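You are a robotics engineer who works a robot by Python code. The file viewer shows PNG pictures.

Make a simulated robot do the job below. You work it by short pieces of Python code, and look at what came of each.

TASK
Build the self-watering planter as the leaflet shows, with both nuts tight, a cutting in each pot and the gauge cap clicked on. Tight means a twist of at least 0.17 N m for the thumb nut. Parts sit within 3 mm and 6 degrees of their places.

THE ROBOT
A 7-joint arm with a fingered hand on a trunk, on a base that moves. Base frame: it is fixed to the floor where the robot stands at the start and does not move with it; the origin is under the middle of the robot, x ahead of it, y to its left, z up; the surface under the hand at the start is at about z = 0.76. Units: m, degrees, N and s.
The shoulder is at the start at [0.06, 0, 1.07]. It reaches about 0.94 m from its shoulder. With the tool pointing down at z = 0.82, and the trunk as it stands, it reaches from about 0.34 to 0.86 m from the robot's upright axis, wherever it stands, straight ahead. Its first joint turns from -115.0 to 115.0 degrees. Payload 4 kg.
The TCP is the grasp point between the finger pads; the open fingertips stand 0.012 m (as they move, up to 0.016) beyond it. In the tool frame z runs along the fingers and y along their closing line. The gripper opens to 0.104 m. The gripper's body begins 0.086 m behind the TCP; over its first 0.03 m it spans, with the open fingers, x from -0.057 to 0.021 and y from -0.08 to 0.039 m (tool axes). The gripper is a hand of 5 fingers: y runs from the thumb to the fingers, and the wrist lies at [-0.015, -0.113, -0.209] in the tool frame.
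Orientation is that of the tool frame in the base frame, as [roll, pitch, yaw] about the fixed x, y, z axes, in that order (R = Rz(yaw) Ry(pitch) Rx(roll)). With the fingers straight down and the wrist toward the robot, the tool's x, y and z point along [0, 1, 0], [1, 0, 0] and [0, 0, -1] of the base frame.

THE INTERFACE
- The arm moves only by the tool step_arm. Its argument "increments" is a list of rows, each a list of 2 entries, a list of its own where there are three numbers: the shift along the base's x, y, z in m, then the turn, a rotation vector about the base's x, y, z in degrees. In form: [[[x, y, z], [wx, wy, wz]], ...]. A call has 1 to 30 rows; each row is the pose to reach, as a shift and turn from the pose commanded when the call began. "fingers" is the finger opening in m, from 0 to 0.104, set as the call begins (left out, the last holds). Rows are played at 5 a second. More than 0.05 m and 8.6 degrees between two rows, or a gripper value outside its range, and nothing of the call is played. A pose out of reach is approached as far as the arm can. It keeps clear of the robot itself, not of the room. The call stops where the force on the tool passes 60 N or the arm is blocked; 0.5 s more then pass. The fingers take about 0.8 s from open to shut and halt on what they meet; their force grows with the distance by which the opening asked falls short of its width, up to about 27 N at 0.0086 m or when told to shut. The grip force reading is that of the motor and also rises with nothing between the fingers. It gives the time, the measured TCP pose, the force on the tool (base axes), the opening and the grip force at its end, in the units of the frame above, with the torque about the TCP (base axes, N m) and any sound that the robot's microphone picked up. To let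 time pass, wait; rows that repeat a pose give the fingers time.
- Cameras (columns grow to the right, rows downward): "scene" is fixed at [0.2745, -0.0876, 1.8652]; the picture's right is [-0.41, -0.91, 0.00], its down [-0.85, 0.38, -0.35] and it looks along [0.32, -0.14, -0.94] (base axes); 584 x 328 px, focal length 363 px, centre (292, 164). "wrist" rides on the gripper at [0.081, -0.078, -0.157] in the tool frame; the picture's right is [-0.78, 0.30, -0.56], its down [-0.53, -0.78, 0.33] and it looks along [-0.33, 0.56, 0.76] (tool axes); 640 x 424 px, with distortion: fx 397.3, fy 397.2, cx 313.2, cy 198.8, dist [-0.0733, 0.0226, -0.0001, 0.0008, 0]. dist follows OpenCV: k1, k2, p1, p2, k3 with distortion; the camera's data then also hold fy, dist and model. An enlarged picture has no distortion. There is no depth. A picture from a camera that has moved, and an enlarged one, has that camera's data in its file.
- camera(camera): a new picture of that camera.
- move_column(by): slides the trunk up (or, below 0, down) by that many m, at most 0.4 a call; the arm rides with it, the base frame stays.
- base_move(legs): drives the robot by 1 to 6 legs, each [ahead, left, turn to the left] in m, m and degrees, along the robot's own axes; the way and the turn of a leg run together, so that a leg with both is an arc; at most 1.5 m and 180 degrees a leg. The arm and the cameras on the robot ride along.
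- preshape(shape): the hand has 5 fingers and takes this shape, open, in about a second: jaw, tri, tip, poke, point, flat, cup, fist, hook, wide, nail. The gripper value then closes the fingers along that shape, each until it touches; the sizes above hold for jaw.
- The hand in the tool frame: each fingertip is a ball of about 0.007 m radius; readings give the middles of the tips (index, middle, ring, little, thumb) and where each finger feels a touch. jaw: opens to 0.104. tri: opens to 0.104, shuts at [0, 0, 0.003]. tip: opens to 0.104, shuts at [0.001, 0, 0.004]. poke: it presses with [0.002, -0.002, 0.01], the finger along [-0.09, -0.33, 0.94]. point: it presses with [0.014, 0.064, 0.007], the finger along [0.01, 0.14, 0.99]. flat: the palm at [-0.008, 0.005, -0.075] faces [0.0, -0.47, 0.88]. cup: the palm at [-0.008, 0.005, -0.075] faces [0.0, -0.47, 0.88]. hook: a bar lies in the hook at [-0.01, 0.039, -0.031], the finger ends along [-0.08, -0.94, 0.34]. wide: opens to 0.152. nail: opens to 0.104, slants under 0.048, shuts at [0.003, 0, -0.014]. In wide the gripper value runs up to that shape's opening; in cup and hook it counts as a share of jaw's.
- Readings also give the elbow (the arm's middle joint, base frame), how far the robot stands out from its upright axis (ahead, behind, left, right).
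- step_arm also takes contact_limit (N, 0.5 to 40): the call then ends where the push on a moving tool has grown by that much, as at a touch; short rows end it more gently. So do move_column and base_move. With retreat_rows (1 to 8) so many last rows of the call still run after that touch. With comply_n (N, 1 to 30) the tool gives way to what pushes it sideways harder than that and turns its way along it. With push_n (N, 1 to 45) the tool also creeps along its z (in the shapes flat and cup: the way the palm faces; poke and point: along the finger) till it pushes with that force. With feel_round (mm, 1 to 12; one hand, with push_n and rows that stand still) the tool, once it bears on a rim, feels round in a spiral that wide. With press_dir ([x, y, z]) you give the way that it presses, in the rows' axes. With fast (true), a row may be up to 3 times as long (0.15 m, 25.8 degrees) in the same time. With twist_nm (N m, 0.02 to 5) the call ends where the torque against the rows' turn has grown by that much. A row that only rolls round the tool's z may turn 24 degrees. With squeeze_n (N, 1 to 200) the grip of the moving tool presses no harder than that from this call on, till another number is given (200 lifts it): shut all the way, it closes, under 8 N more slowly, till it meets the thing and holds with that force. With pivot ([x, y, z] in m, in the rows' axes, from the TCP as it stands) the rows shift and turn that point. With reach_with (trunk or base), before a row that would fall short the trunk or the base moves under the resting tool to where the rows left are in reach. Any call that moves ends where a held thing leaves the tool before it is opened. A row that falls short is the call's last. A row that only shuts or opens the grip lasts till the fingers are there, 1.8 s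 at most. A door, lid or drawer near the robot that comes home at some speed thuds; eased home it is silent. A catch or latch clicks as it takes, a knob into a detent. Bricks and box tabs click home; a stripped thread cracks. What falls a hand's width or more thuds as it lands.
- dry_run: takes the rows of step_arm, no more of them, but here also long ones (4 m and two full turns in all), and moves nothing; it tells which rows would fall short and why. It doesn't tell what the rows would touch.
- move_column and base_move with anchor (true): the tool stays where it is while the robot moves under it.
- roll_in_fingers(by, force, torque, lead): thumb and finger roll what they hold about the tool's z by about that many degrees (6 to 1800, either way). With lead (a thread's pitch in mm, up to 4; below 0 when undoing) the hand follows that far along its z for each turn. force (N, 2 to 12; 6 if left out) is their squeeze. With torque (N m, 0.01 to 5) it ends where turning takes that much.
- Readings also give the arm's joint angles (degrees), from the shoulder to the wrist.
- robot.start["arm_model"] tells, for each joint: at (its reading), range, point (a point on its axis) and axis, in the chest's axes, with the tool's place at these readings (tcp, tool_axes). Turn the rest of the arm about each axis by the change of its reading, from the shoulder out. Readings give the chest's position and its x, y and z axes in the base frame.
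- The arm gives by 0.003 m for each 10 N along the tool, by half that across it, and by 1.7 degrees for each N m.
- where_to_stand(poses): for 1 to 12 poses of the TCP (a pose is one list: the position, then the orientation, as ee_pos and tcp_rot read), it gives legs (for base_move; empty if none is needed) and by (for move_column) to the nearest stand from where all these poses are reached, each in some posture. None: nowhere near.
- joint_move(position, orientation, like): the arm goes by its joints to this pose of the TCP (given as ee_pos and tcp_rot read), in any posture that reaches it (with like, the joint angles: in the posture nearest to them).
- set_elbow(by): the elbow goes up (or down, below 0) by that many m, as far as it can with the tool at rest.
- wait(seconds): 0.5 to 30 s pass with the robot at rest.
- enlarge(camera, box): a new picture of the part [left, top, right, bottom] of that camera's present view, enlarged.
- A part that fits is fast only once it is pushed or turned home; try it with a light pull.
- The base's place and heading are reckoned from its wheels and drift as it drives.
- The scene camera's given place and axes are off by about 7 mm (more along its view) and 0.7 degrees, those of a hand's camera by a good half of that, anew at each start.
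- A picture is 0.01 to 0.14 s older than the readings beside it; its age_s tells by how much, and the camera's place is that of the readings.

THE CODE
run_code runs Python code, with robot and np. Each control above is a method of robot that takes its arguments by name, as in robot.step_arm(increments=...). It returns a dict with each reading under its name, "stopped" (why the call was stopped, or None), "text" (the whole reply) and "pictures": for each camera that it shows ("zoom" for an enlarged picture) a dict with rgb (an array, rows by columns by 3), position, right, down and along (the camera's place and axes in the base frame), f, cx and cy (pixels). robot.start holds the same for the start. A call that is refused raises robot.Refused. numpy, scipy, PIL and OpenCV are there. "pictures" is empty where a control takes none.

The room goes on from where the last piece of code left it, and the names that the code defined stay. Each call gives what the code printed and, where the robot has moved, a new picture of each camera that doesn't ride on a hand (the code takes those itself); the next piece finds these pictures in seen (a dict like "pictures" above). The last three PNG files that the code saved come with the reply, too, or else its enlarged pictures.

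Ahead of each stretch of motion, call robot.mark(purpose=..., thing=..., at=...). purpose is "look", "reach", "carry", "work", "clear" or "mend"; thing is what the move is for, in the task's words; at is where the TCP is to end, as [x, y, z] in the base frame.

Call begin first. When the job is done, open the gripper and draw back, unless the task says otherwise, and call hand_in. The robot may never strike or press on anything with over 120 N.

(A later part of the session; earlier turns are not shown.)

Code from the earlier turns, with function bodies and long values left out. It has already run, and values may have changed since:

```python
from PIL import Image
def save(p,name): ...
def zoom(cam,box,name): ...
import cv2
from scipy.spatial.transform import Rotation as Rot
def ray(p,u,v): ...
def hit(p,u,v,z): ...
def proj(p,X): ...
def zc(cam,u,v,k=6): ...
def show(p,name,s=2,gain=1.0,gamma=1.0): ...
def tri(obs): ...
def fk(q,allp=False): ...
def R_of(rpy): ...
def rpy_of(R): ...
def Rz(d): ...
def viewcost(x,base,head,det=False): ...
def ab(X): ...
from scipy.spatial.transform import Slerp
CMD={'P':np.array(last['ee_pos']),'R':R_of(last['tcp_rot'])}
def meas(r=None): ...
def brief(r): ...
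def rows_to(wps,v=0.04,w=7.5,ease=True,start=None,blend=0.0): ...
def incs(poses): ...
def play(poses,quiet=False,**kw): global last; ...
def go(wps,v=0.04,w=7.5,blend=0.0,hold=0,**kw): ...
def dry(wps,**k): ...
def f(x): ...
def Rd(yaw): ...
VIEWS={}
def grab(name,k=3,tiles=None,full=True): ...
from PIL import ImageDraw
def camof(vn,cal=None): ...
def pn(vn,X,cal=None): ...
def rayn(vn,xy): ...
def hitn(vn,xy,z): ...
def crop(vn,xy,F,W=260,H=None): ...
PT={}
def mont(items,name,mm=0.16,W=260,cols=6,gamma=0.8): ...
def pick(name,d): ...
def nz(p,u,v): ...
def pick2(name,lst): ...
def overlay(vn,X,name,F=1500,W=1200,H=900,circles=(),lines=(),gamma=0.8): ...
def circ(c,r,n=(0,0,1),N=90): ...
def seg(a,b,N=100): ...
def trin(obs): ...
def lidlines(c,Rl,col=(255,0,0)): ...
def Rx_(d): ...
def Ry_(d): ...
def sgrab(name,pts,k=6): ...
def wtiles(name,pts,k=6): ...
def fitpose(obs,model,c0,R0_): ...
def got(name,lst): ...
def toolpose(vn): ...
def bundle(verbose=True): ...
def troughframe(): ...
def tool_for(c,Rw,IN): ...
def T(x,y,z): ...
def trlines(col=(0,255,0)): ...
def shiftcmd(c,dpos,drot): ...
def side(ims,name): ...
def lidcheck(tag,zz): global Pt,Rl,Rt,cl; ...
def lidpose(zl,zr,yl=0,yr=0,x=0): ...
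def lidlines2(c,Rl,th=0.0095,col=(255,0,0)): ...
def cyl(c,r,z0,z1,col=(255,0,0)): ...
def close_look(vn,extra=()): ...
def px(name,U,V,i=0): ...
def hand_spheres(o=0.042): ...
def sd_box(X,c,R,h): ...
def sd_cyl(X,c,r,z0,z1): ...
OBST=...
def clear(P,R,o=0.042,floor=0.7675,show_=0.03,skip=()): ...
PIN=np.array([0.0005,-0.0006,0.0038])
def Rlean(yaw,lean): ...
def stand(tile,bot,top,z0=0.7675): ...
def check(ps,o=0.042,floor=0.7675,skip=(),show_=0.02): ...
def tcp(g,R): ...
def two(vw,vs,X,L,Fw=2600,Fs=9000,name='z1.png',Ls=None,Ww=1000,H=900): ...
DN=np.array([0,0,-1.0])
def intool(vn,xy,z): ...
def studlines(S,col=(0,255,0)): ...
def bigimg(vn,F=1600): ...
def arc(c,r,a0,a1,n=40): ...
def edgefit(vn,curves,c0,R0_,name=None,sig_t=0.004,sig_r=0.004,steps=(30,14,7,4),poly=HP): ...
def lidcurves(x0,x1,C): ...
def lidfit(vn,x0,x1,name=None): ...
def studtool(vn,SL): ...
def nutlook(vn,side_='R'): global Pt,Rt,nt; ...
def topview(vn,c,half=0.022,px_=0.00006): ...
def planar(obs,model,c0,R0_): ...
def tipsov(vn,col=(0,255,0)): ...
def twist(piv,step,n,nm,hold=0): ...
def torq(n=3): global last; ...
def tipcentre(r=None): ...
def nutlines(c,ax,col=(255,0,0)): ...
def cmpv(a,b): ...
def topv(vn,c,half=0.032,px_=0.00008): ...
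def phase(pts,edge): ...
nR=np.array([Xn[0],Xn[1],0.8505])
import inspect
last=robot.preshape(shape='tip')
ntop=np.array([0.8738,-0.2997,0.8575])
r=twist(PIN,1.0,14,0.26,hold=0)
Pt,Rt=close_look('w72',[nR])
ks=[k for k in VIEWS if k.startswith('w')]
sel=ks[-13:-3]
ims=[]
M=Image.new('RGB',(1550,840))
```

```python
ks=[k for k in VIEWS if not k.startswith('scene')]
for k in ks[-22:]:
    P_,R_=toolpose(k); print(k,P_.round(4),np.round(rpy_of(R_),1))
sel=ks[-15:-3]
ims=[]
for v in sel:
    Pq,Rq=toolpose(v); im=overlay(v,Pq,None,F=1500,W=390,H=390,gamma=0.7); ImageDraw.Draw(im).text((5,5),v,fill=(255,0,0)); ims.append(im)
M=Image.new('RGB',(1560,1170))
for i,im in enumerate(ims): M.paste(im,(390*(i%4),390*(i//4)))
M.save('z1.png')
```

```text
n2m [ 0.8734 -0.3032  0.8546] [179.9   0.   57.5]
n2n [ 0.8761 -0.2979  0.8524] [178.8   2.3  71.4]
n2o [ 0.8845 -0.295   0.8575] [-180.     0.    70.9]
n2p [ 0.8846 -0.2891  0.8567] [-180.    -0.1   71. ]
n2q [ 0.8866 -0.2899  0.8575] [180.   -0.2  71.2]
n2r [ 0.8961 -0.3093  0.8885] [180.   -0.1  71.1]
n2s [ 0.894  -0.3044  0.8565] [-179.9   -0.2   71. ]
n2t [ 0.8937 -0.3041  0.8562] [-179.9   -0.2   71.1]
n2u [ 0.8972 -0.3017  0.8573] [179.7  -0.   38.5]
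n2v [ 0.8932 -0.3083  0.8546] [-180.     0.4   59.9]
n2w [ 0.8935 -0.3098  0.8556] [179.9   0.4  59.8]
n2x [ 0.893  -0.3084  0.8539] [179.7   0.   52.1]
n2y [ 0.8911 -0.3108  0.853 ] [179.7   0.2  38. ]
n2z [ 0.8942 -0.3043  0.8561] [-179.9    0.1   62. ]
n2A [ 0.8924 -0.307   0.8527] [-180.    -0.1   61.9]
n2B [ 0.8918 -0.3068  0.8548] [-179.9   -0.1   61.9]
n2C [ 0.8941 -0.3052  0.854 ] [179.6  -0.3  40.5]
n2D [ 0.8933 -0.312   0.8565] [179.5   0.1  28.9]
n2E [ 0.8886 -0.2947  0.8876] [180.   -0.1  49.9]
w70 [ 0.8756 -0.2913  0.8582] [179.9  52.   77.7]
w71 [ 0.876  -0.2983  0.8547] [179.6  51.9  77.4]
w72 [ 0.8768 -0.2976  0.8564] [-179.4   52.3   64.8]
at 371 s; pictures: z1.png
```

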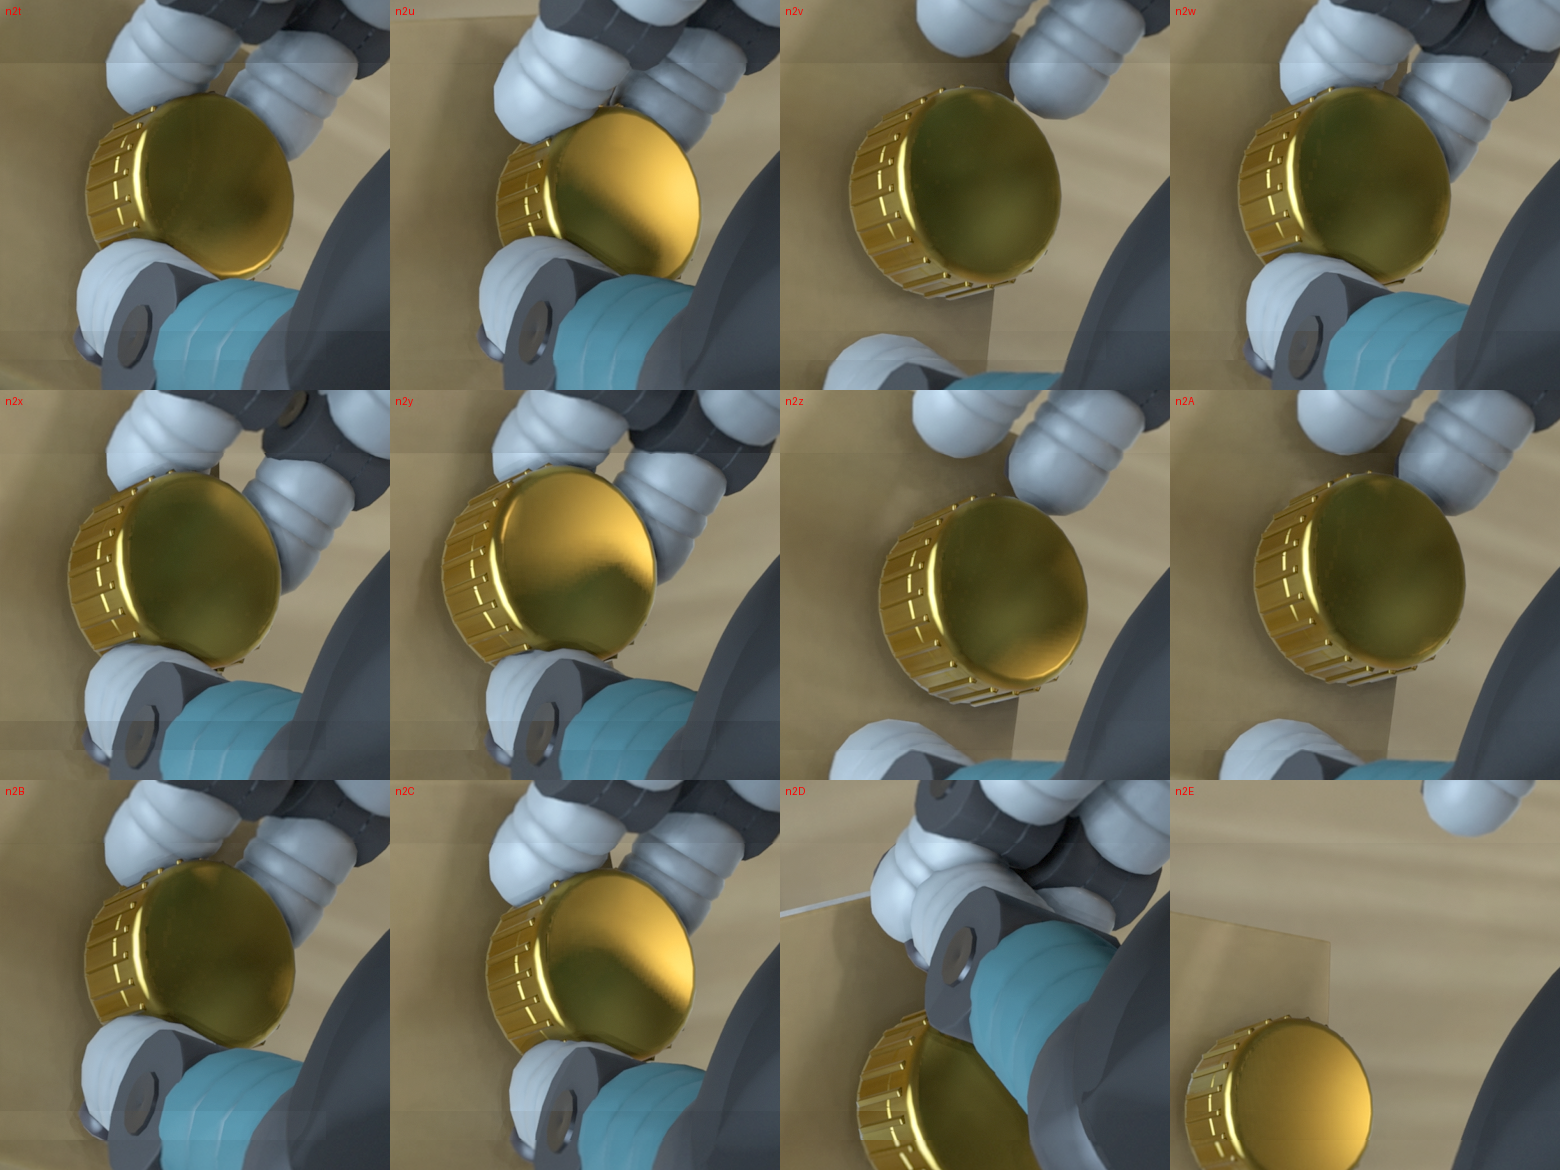

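```python
print(r['fingertips'],r['time_s']); print(last['text'])
c=np.array([0.8738,-0.2997,0.852])
for y in (90,84,78,64,56,50,44,38):
    R_=Rlean(y,52); print(y,clear(tcp(c,R_),R_,o=0.034)); 
    print('   ',robot.dry_run(increments=incs([(tcp(c,R_),R_)]))['text'].split('\n')[0])
```

```text
[[0.0048, 0.0152, 0.0046], [-0.0086, -0.003, -0.059], [-0.0255, -0.004, -0.067], [-0.0373, -0.0051, -0.0707], [0.005, -0.0156, 0.0026]] 370.1
time_s: 371.1
ee_pos: [0.8761, -0.298, 0.8567]
tcp_rot: [-179.5, 52.2, 64.8]
contact_force: [-1.3, 1.6, 4.5]
mean force: [-0.56, 1.4, 4.28]
wrist_torque: [0.0, 0.04, 0.05]
grip_width: 0.0194
grip_force: 20.2
shape: tip
fingertips: [[0.0048, 0.0152, 0.0046], [-0.0086, -0.003, -0.059], [-0.0255, -0.004, -0.067], [-0.0373, -0.0051, -0.0707], [0.005, -0.0156, 0.0026]]
touch: [[0.0053, 0.012, 0.0049], -, -, -, [0.0047, -0.012, 0.0052]]
joint angles: [-33.9, 86.9, -51.1, 57.6, -17.4, 32.5, 35.4]
elbow: [0.5916, 0.0621, 1.1745]
trunk travel left (down, up): [-0.735, 0.255]
robot x, y, heading: [0.1945, -0.0074, -19.3]
stands out: [0.788, 0.276, 0.278, 0.276]
chest position: [0.1987, -0.0067, 1.1545]
chest axes: [[0.9457, -0.3252, -0.0017], [0.3252, 0.9457, -0.0015], [0.0021, 0.0009, 1.0]]
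90 {'trough': 2}
    every row is in reach
84 {'trough': 2}
    every row is in reach
78 {'trough': 2}
    every row is in reach
64 {'trough': 2}
    every row is in reach
56 {'trough': 2}
    every row is in reach
50 {'trough': 2}
    every row is in reach
44 {'trough': 2}
    every row is in reach
38 {'trough': 2}
    every row is in reach
at 371 s; pictures: scene
```

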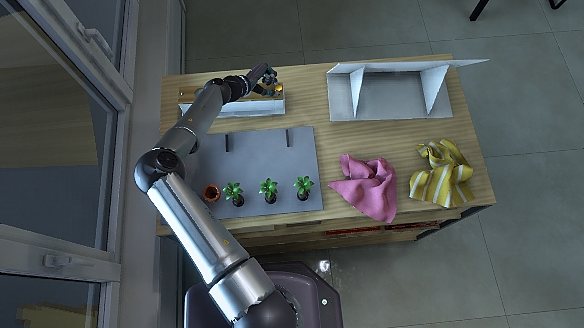

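```python
def clear2(P,R,o=0.034,floor=0.7675,show_=0.035):
    S,r_=hand_spheres(o); X=P+S@R.T; m=S[:,2]<-0.035; out={'floor':(X[:,2]-r_-floor)[m].min()}
    for k,f in OBST.items(): out[k]=(f(X)-r_)[m].min()
    return {k:round(float(v)*1000) for k,v in out.items() if v<show_}
c=np.array([0.8738,-0.2997,0.852])
for ln in (68,74):
  for y in (110,104,98,90,82,74,68):
    R_=Rlean(y,ln); print(ln,y,clear2(tcp(c,R_),R_),robot.dry_run(increments=incs([(tcp(c,R_),R_)]))['text'].split('\n')[0], 'wrist',(tcp(c,R_)+R_@[-0.015,-0.113,-0.209]).round(3))
# left nut
cl=np.array([0.9824,-0.0078,0.852])
for ln in (68,74):
  for y in (150,140,130,120,110,100,90):
    R_=Rlean(y,ln); print('L',ln,y,clear2(tcp(cl,R_),R_),robot.dry_run(increments=incs([(tcp(c,Rlean(98,ln))+[0,0,0.06],Rlean(98,ln)),(tcp(cl,R_),R_)]))['text'].split('\n')[0][:150], 'wrist',(tcp(cl,R_)+R_@[-0.015,-0.113,-0.209]).round(3))
```

```text
68 110 {'trough': 12} every row is in reach wrist [ 0.703 -0.158  0.946]
68 104 {'trough': 12} every row is in reach wrist [ 0.718 -0.141  0.946]
68 98 {'trough': 12} every row is in reach wrist [ 0.736 -0.126  0.946]
68 90 {'trough': 12} every row is in reach wrist [ 0.761 -0.108  0.946]
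68 82 {'trough': 11} every row is in reach wrist [ 0.789 -0.094  0.946]
68 74 {'trough': 10} every row is in reach wrist [ 0.819 -0.085  0.946]
68 68 {'trough': 9} every row is in reach wrist [ 0.841 -0.08   0.946]
74 110 {'floor': 25, 'trough': 8} every row is in reach wrist [ 0.7   -0.15   0.926]
74 104 {'floor': 25, 'trough': 8} every row is in reach wrist [ 0.716 -0.133  0.926]
74 98 {'floor': 25, 'trough': 8} every row is in reach wrist [ 0.735 -0.117  0.926]
74 90 {'floor': 25, 'trough': 8, 'barL': 25} every row is in reach wrist [ 0.761 -0.099  0.926]
74 82 {'floor': 25, 'trough': 7, 'barL': 18} every row is in reach wrist [ 0.79  -0.086  0.926]
74 74 {'floor': 25, 'trough': 5, 'barL': 22} every row is in reach wrist [ 0.821 -0.076  0.926]
74 68 {'floor': 25, 'trough': 4, 'tbase': 29, 'barL': 34} every row is in reach wrist [ 0.845 -0.072  0.926]
L 68 150 {'trough': 13, 'pot1': 35, 'pot2': 30} every row is in reach wrist [ 0.76  -0.009  0.946]
L 68 140 {'trough': 15, 'pot1': 8, 'pot2': 6} every row is in reach wrist [0.763 0.029 0.946]
L 68 130 {'trough': 17, 'pot1': -3, 'pot2': 2} every row is in reach wrist [0.773 0.067 0.946]
L 68 120 {'trough': 18, 'pot1': -2, 'pot2': 21} every row is in reach wrist [0.789 0.102 0.946]
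L 68 110 {'trough': 17, 'pot1': 16} every row is in reach wrist [0.811 0.134 0.946]
L 68 100 {'trough': 16} every row is in reach wrist [0.838 0.161 0.946]
L 68 90 {'trough': 16} every row is in reach wrist [0.87  0.184 0.946]
L 74 150 {'floor': 25, 'trough': 10, 'pot1': 30, 'pot2': 27} every row is in reach wrist [ 0.753 -0.005  0.926]
L 74 140 {'floor': 25, 'trough': 13, 'pot1': -1, 'pot2': -1} every row is in reach wrist [0.757 0.035 0.926]
L 74 130 {'floor': 25, 'trough': 15, 'pot1': -22, 'pot2': -7} every row is in reach wrist [0.768 0.073 0.926]
L 74 120 {'floor': 25, 'trough': 15, 'pot1': -20, 'pot2': 15} every row is in reach wrist [0.785 0.109 0.926]
L 74 110 {'floor': 25, 'trough': 15, 'pot1': 8} every row is in reach wrist [0.808 0.142 0.926]
L 74 100 {'floor': 25, 'trough': 13} every row is in reach wrist [0.837 0.17  0.926]
L 74 90 {'floor': 25, 'trough': 13} every row is in reach wrist [0.87  0.192 0.926]
at 371 s; pictures: scene
```

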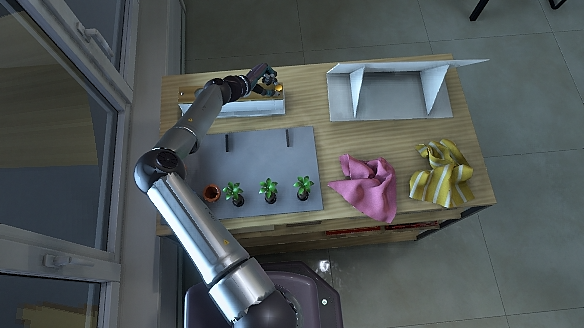

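```python
robot.mark(purpose='reach',thing='thumb nut',at=tcp(c,Rlean(100,72)).round(4).tolist())
P0,R0_=CMD['P'].copy(),CMD['R'].copy()
g0=P0+R0_@PIN; print(g0)
RL=Rlean(100,72); g1=np.array([0.8733,-0.2997,0.8525])
sl=Slerp([0,1],Rot.from_matrix([R0_,RL]))
ss=np.array([0,0,0.07,0.21,0.36,0.5,0.64,0.79,0.93,1,1])
ps=[]
for s in ss:
    R_=sl(s).as_matrix(); ps.append((tcp(g0+(g1-g0)*s+[0,0,0.002*np.sin(np.pi*s)],R_),R_))
r=play(ps,fingers=0.038)
print(r['fingertips'],r['elbow'])
Pt,Rt=close_look('w73',[nR]); sgrab('scene27',[nR])
print(Pt+Rt@PIN)
two('w73','scene27',nR,nutlines(ntop,DN)+tipsov('w73'),Fw=2200)
```

```text
[ 0.8746 -0.3018  0.8525]
time_s=375.9 | stopped=None | ee_pos=[0.8725, -0.2948, 0.8513] | tcp_rot=[-179.4, 71.9, 100.4] | contact_force=[-0.6, -0.3, 0.2] | wrist_torque=[0.0, 0.01, 0.0] | grip_width=0.0369 | grip_force=0.0 | joint angles=[-50.2, 106.4, -71.2, 81.3, 37.0, -14.3, -15.6] {"joints allow a turn about the tool's z of": [0.0, -130.0]}
[[-0.0002, 0.0263, 0.0048], [-0.0093, -0.0037, -0.0467], [-0.0253, -0.0068, -0.056], [-0.0362, -0.008, -0.0621], [0.0005, -0.027, 0.0028]] [0.5378, 0.1474, 1.0545]
[ 0.872  -0.2978  0.8504]
at 376 s; pictures: scene, z1.png
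```

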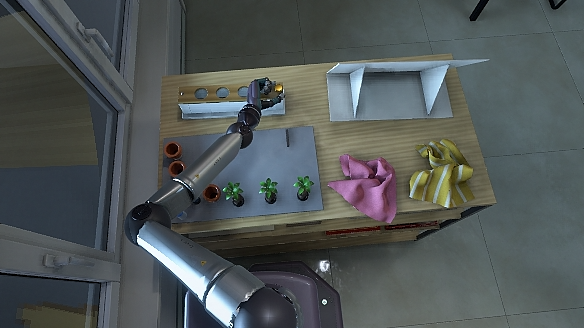

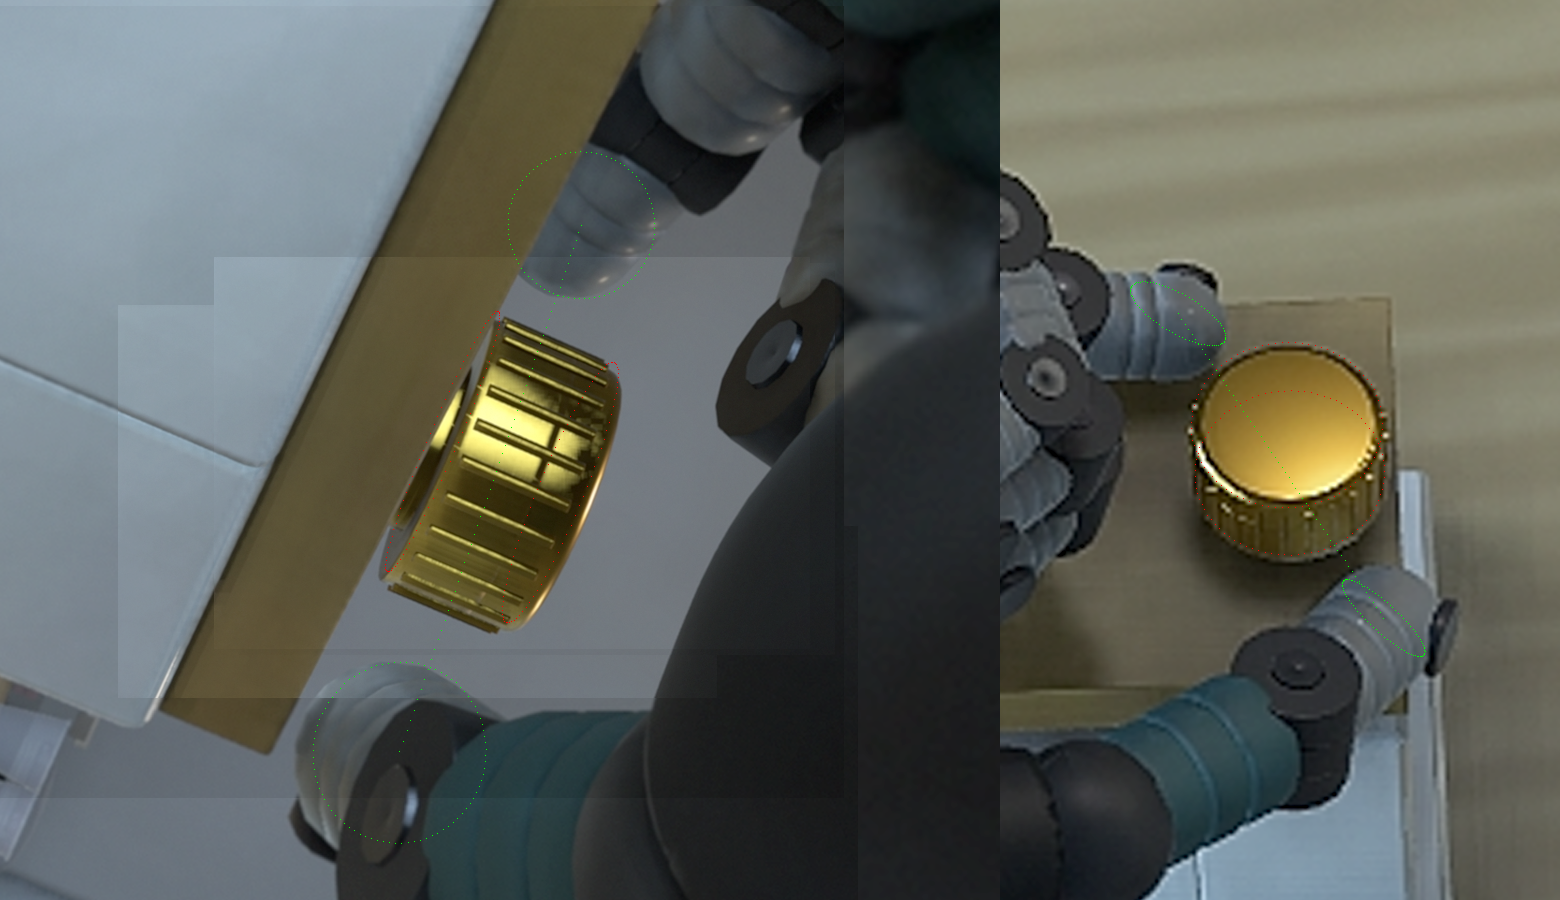

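```python
d=np.array([0.0018,-0.0022,0.0018]); P1=CMD['P']+d
r=play([(P1,RL)]*2,quiet=True); print(r['stopped'],np.array(r['ee_pos'])+R_of(r['tcp_rot'])@PIN)
robot.mark(purpose='work',thing='thumb nut',at=P1.round(4).tolist())
cc=P1+RL@PIN
ps=[(P1,RL)]*2+[(cc+Rz(-a)@(P1-cc),Rz(-a)@RL) for a in (3,7,11,15,19,23)]
r=play(ps,fingers=0.0,squeeze_n=20,twist_nm=0.25)
print(r['fingertips'])
Pt,Rt=close_look('w74',[nR]); sgrab('scene28',[nR])
print(Pt+Rt@PIN,rpy_of(Rt))
two('w74','scene28',nR,nutlines(ntop,DN)+tipsov('w74'),Fw=2200)
```

```text
None [ 0.8735 -0.3006  0.8535]
time_s=380.9 | stopped=None | ee_pos=[0.8759, -0.2965, 0.8537] | tcp_rot=[-179.7, 72.1, 77.5] | contact_force=[1.7, 0.1, -0.7] | wrist_torque=[-0.02, -0.05, 0.12] | grip_width=0.0168 | grip_force=9.2 | joint angles=[-34.4, 87.5, -40.0, 62.8, 111.8, -37.7, -117.1] {'touch': [[-0.0001, 0.0113, 0.0043], None, None, None, [0.0001, -0.0141, 0.0028]], "joints allow a turn about the tool's z of": [60.0, -30.0]}
[[0.0007, 0.0156, 0.0042], [-0.0083, -0.0012, -0.0598], [-0.025, -0.0036, -0.0666], [-0.0371, -0.0064, -0.0714], [0.0021, -0.018, 0.0029]]
[ 0.8747 -0.2989  0.8529] [-179.8862   72.017    77.1749]
at 381 s; pictures: scene, z1.png
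```

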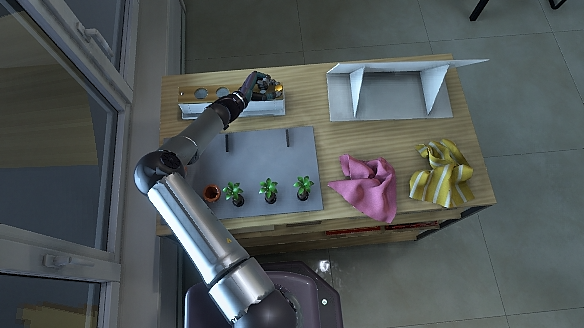

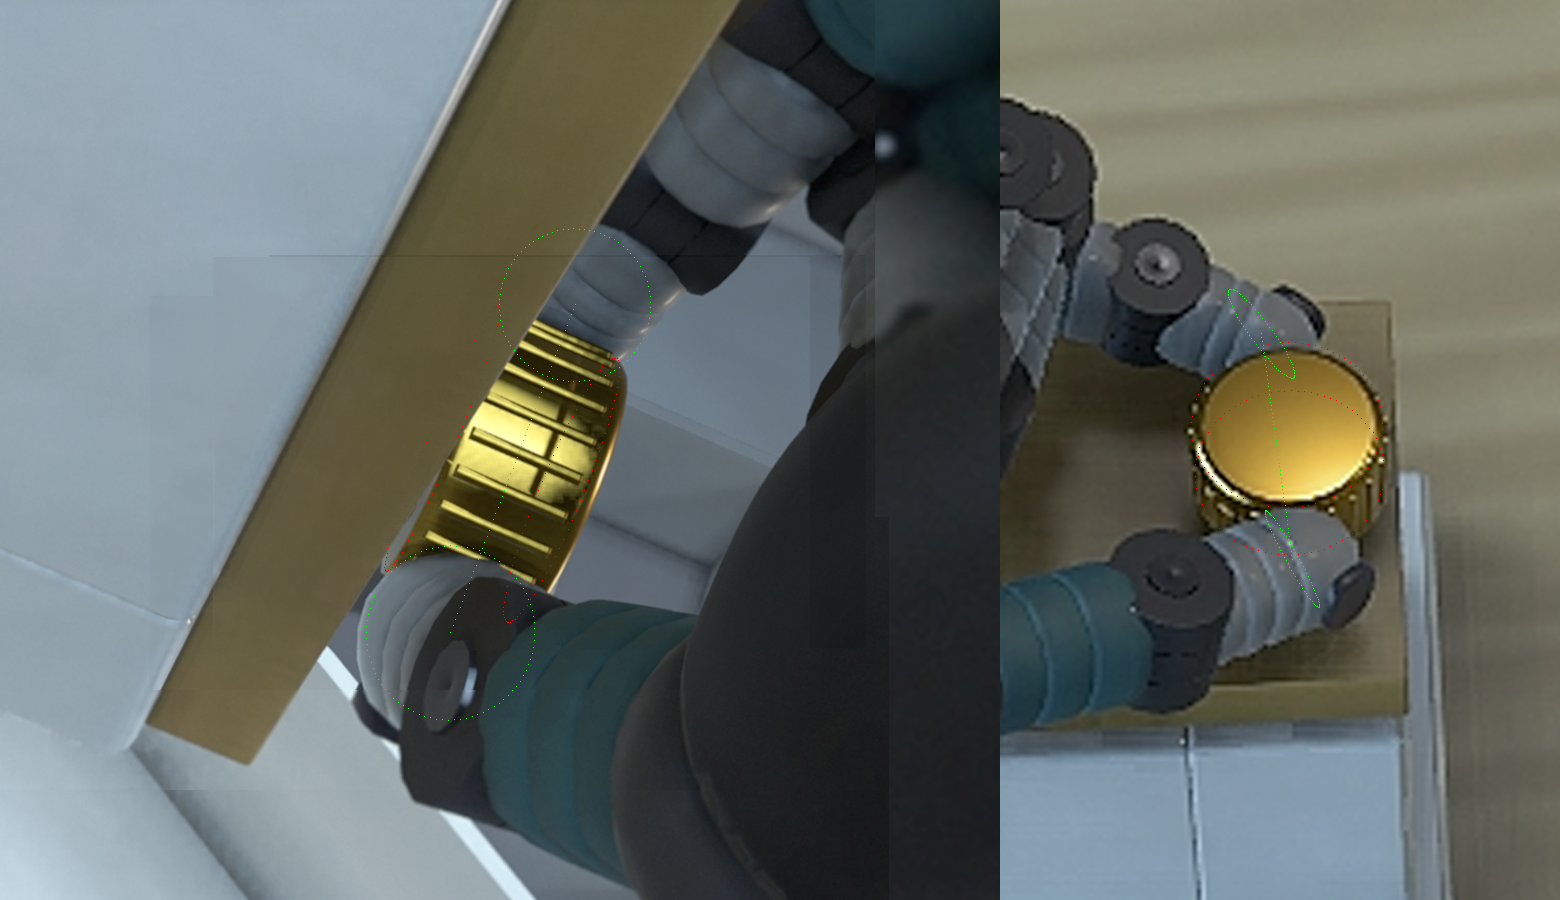

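```python
r=play([(CMD['P'],CMD['R'])]*2,fingers=0.001,squeeze_n=24)
print(r['fingertips'])
```

```text
time_s=381.4 | stopped=None | ee_pos=[0.8758, -0.2969, 0.8536] | tcp_rot=[-179.7, 72.1, 77.5] | contact_force=[1.0, 0.2, 0.5] | wrist_torque=[-0.01, -0.02, 0.08] | grip_width=0.0186 | grip_force=11.2 | joint angles=[-34.3, 87.5, -40.0, 62.8, 111.8, -37.7, -117.0] {'mean force': [1.43, 1.07, -0.2], 'touch': [[-0.0008, 0.0107, 0.0035], None, None, None, [0.0, -0.0132, 0.0035]], "joints allow a turn about the tool's z of": [60.0, -30.0]}
[[0.0007, 0.0156, 0.0042], [-0.0083, -0.0012, -0.0598], [-0.025, -0.0036, -0.0666], [-0.0371, -0.0064, -0.0714], [0.0021, -0.018, 0.0029]]
at 381 s; pictures: scene
```

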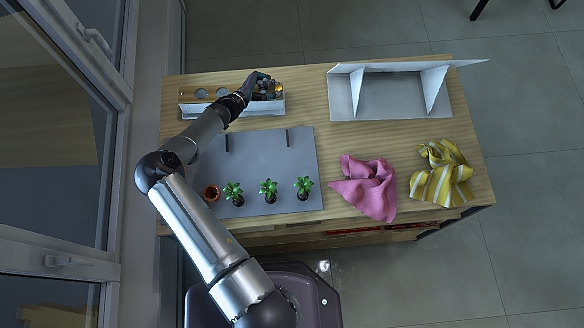

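```python
r=robot.wait(seconds=1.0); last=r; brief(r); print(r['fingertips'])
```

```text
time_s=382.4 | stopped=None | ee_pos=[0.8757, -0.2969, 0.8533] | tcp_rot=[-179.7, 72.1, 77.5] | contact_force=[2.5, 1.1, 0.4] | wrist_torque=[0.05, 0.02, 0.1] | grip_width=0.0187 | grip_force=12.1 | joint angles=[-34.3, 87.6, -40.0, 62.8, 111.8, -37.7, -117.0] {'mean force': [1.48, 0.91, 0.0], 'touch': [[-0.001, 0.0122, 0.0045], None, None, None, [-0.0006, -0.0138, 0.0028]]}
[[0.0005, 0.0144, 0.0043], [-0.0083, -0.0012, -0.0598], [-0.025, -0.0036, -0.0666], [-0.0371, -0.0064, -0.0714], [0.0021, -0.018, 0.0029]]
at 382 s; pictures: scene
```

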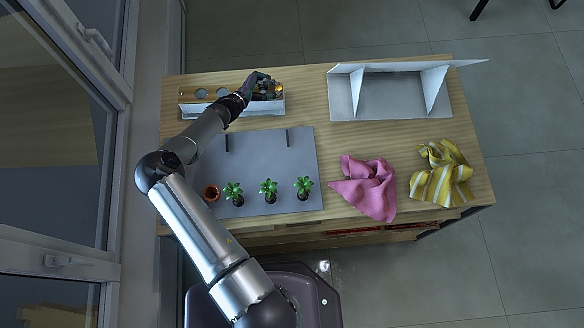

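```python
cc=np.array([0.8751,-0.3025,0.854])
robot.mark(purpose='reach',thing='thumb nut',at=tcp(cc,Rlean(89,72)).round(4).tolist())
ps=[(CMD['P'],CMD['R'])]+[(tcp(cc,Rlean(y,72)),Rlean(y,72)) for y in (79,84,88,89)]
r=play(ps,fingers=0.034)
print(np.array(r['ee_pos'])+R_of(r['tcp_rot'])@PIN)
Pt,Rt=close_look('w75',[nR]); sgrab('scene29',[nR])
two('w75','scene29',nR,nutlines(ntop,DN)+tipsov('w75'),Fw=2200)
```

```text
time_s=384.5 | stopped=None | ee_pos=[0.8746, -0.2986, 0.8556] | tcp_rot=[-179.8, 71.9, 89.0] | contact_force=[0.1, 0.1, 0.3] | wrist_torque=[-0.01, 0.0, -0.01] | grip_width=0.0335 | grip_force=0.2 | joint angles=[-43.0, 93.9, -55.6, 73.3, 95.5, -20.1, -89.2] {"joints allow a turn about the tool's z of": [80.0, -20.0]}
[ 0.8739 -0.302   0.8539]
at 385 s; pictures: scene, z1.png
```

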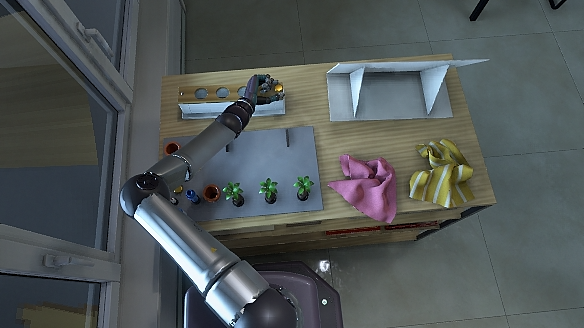

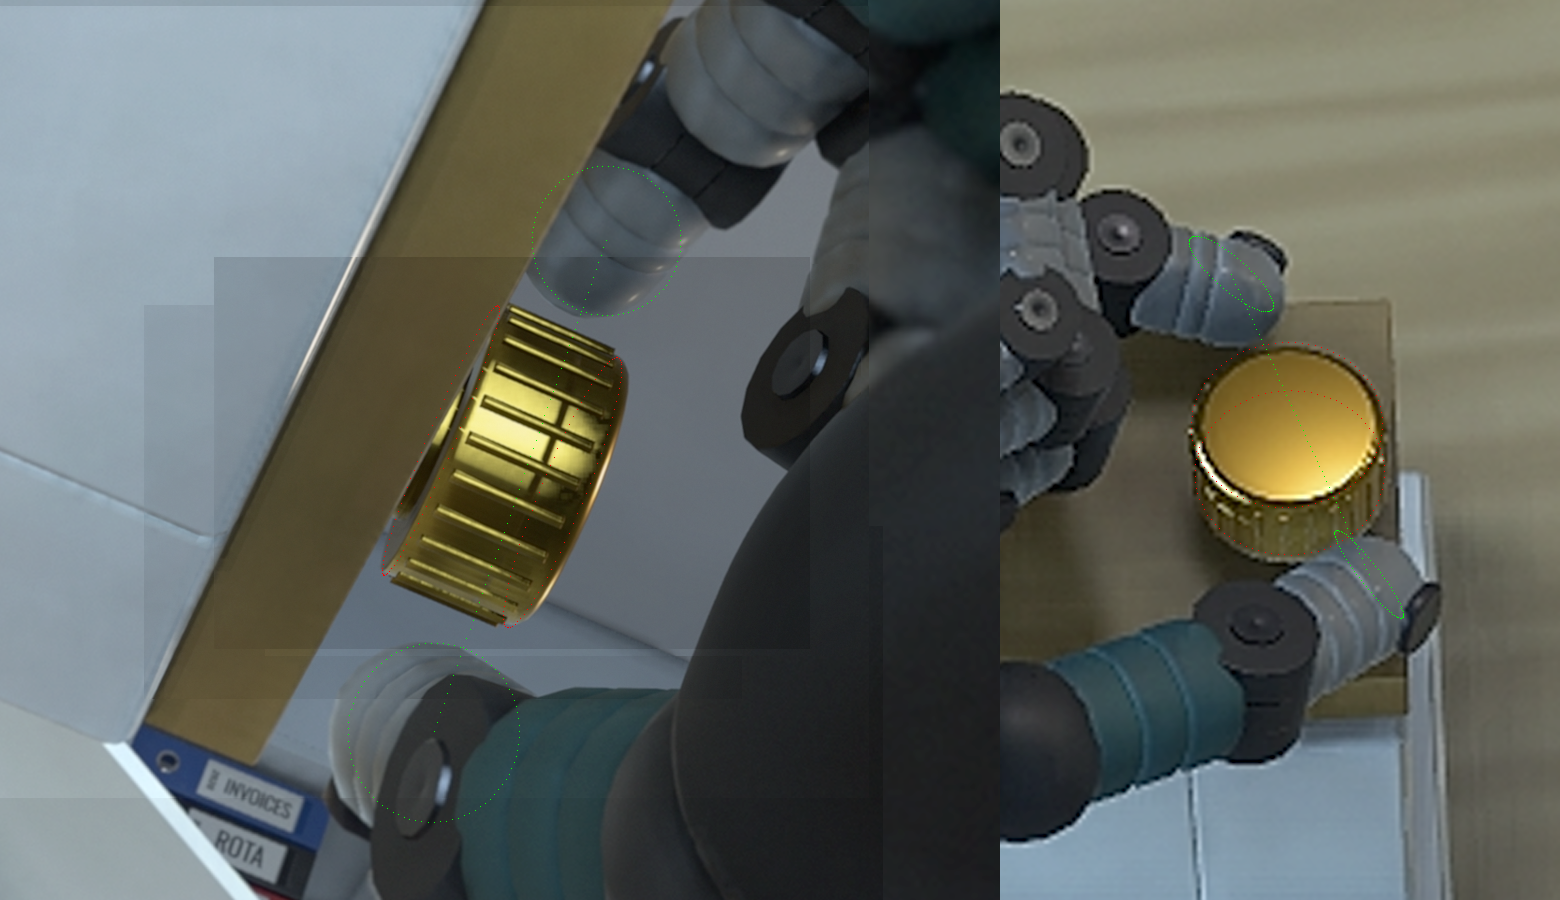

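```python
cc=cc+[0,0.0008,-0.0012]; RL=Rlean(89,72)
r=play([(tcp(cc,RL),RL)]*4,fingers=0.0,squeeze_n=24)
print(r['fingertips'],np.array(r['ee_pos'])+R_of(r['tcp_rot'])@PIN)
Pt,Rt=close_look('w76',[nR]); sgrab('scene30',[nR])
two('w76','scene30',nR,nutlines(ntop,DN)+tipsov('w76'),Fw=2200)
```

```text
time_s=385.9 | stopped=None | ee_pos=[0.8749, -0.2982, 0.8523] | tcp_rot=[-179.9, 72.0, 88.8] | contact_force=[-1.7, -1.1, -0.1] | wrist_torque=[0.02, -0.02, -0.1] | grip_width=0.0161 | grip_force=24.4 | joint angles=[-42.9, 93.9, -55.1, 73.1, 96.1, -20.6, -90.0] {'mean force': [-0.46, 0.13, 0.16], 'touch': [[0.0011, 0.0123, 0.0027], None, None, None, [-0.0002, -0.0133, 0.0037]], "joints allow a turn about the tool's z of": [80.0, -20.0]}
[[0.0002, 0.0144, 0.0043], [-0.0088, -0.0044, -0.0524], [-0.0249, -0.0072, -0.06], [-0.0361, -0.0079, -0.0657], [0.0014, -0.0174, 0.003]] [ 0.8742 -0.3016  0.8507]
at 386 s; pictures: scene, z1.png
```

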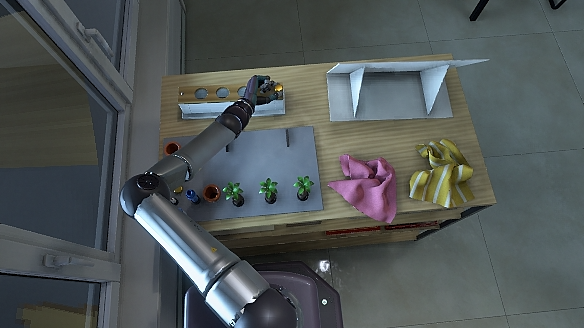

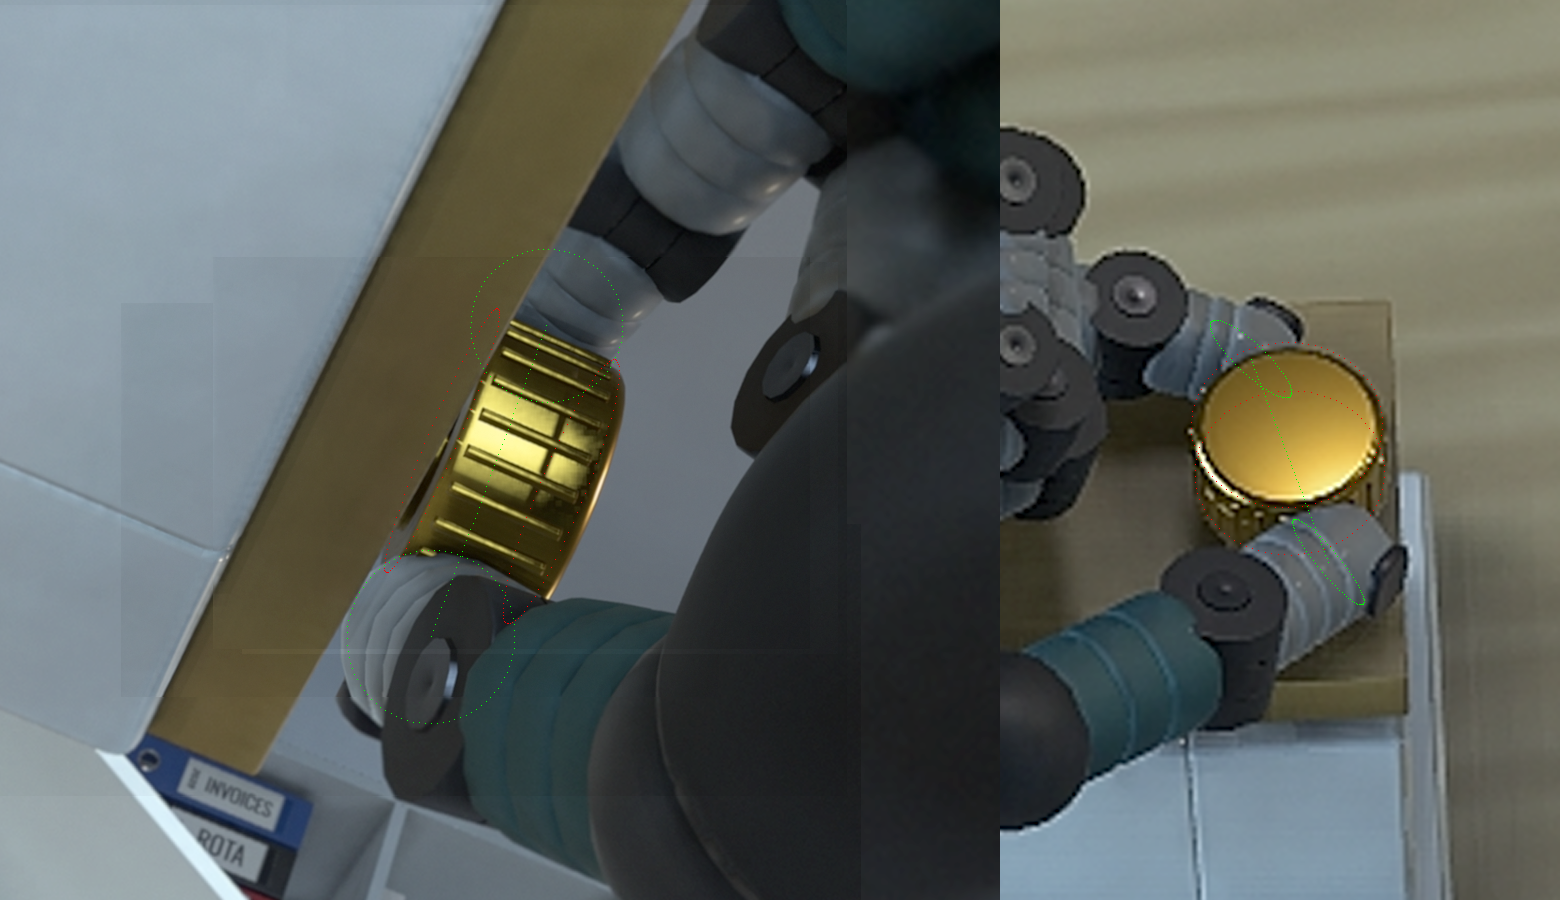

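```python
robot.mark(purpose='work',thing='thumb nut',at=CMD['P'].round(4).tolist())
r=twist(PIN,3.0,6,0.35)
print(r['fingertips'],np.array(r['ee_pos'])+R_of(r['tcp_rot'])@PIN)
T1,F1=torq(2)
Pt,Rt=close_look('w77',[nR]); sgrab('scene31',[nR])
two('w77','scene31',nR,nutlines(ntop,DN)+tipsov('w77'),Fw=2200)
side([overlay(v,ntop,None,F=14000,W=520,H=620) for v in ('scene29','scene30','scene31')],'z2.png')
```

```text
time_s=387.9 | stopped=None | ee_pos=[0.8769, -0.2968, 0.8525] | tcp_rot=[-179.7, 72.1, 71.5] | contact_force=[0.1, -0.5, -0.1] | wrist_torque=[0.01, -0.02, 0.12] | grip_width=0.0182 | grip_force=14.5 | joint angles=[-31.3, 88.7, -36.4, 55.7, 118.2, -45.3, -124.8] {'touch': [[0.0, 0.0102, 0.0042], None, None, None, [0.0001, -0.0134, 0.0032]], "joints allow a turn about the tool's z of": [50.0, -30.0]}
[[0.0011, 0.0149, 0.0029], [-0.0088, -0.002, -0.0586], [-0.0252, -0.0046, -0.0659], [-0.0368, -0.0052, -0.0711], [-0.0003, -0.0178, 0.0035]] [ 0.8752 -0.2999  0.8509]
torque [0.02  0.005 0.14 ] [0.16, 0.12] force [ 0.92  0.18 -0.02]
at 389 s; pictures: scene, z1.png, z2.png
```

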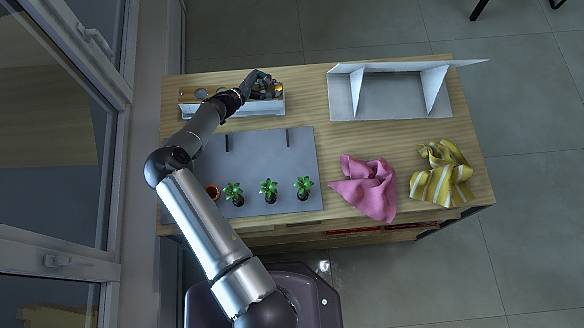

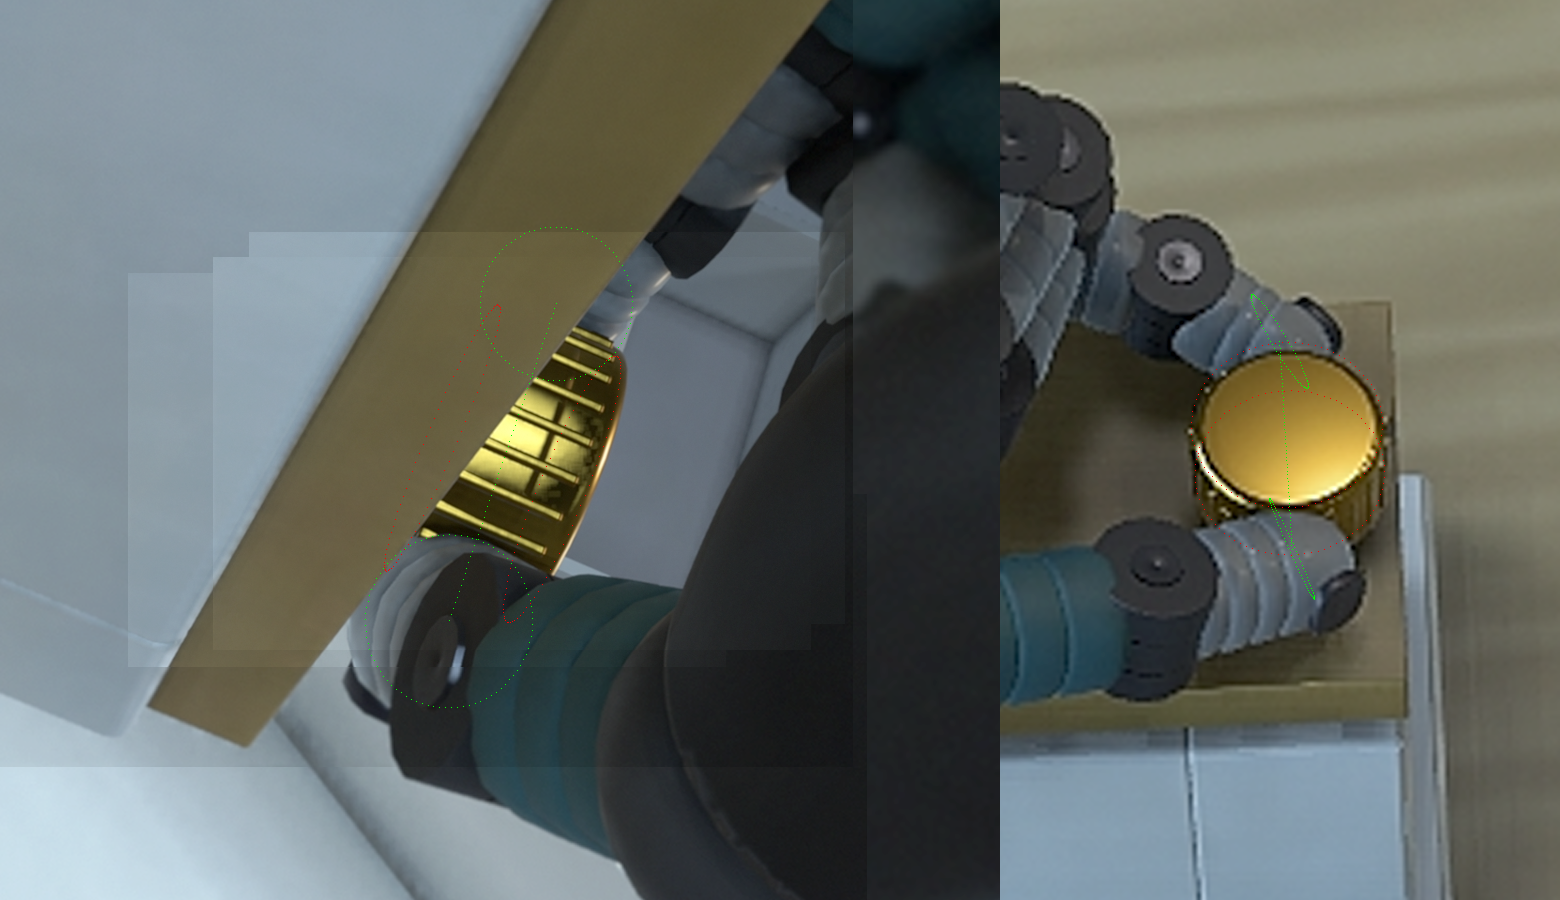

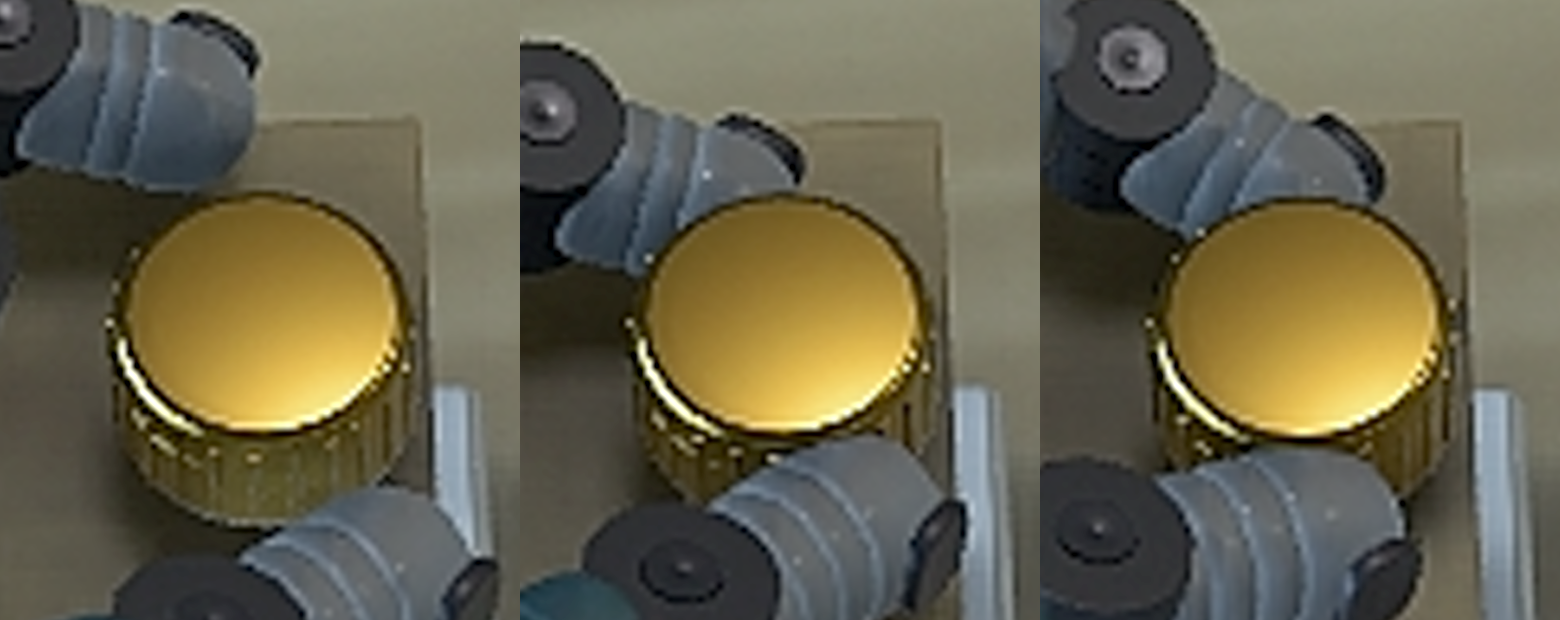

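```python
def unwrap(vn,c,r_=0.0124,a0=100,a1=260,z0=0.8475,z1=0.8545,step=0.125):
    an=np.radians(np.arange(a0,a1,step)); zs_=np.linspace(z1,z0,60)
    X=np.stack([c[0]+r_*np.cos(an)[None,:]+0*zs_[:,None],c[1]+r_*np.sin(an)[None,:]+0*zs_[:,None],zs_[:,None]+0*an[None,:]],-1)
    xy=pn(vn,X); c0=xy.reshape(-1,2).mean(0); F=14000 if vn.startswith('scene') else 3000
    W=int(np.abs(xy-c0).max()*2*F)+10; a=crop(vn,c0,F,W,W)
    return cv2.remap(a,((xy[...,0]-c0[0])*F+W/2-0.5).astype(np.float32),((xy[...,1]-c0[1])*F+W/2-0.5).astype(np.float32),cv2.INTER_CUBIC)
rows_=[unwrap(v,ntop-[0.0003,0,0],a0=90,a1=250) for v in ('scene24','scene26','scene27','scene28','scene29','scene30','scene31')]
im=np.vstack([np.vstack([cv2.resize(x,(1280,100)),np.zeros((4,1280,3),np.uint8)]) for x in rows_]).astype(float)
Image.fromarray(np.clip(im*1.8,0,255).astype(np.uint8)).save('z1.png')
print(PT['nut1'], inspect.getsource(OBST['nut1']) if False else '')
n1=np.array([PT['nut1'][0],PT['nut1'][1],0.778])
for y in range(0,181,10):
    R_=Rd(y); ok=robot.dry_run(increments=incs([(tcp(n1,R_)+[0,0,0.15],R_),(tcp(n1,R_),R_)]))['text'].split('\n')[0][:60]
    print(y,clear(tcp(n1,R_),R_,o=0.036,skip=('nut1',),show_=0.02),ok)
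```

```text
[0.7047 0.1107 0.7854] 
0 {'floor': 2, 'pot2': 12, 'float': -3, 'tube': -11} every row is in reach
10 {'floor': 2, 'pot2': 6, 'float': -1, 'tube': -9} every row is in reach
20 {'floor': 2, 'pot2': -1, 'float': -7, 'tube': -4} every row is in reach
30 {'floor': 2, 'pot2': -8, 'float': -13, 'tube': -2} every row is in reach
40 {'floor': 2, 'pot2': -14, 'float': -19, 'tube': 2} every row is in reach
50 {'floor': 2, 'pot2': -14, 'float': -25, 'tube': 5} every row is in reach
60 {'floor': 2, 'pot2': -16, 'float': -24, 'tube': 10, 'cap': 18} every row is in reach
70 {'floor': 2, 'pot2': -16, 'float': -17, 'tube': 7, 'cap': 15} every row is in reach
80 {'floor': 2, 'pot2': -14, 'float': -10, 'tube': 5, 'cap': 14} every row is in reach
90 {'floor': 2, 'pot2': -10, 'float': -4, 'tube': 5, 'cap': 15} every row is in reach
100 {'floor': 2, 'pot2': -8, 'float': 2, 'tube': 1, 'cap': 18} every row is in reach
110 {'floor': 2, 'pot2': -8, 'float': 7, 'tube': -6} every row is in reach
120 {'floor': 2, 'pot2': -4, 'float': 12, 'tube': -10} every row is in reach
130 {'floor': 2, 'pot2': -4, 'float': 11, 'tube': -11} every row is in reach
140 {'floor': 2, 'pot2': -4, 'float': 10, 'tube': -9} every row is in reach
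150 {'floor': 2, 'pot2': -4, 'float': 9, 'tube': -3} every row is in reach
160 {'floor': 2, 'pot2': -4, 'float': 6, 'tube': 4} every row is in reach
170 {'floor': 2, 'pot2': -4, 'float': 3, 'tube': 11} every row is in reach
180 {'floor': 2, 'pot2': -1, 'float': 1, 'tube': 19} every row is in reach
at 389 s; pictures: scene, z1.png
```

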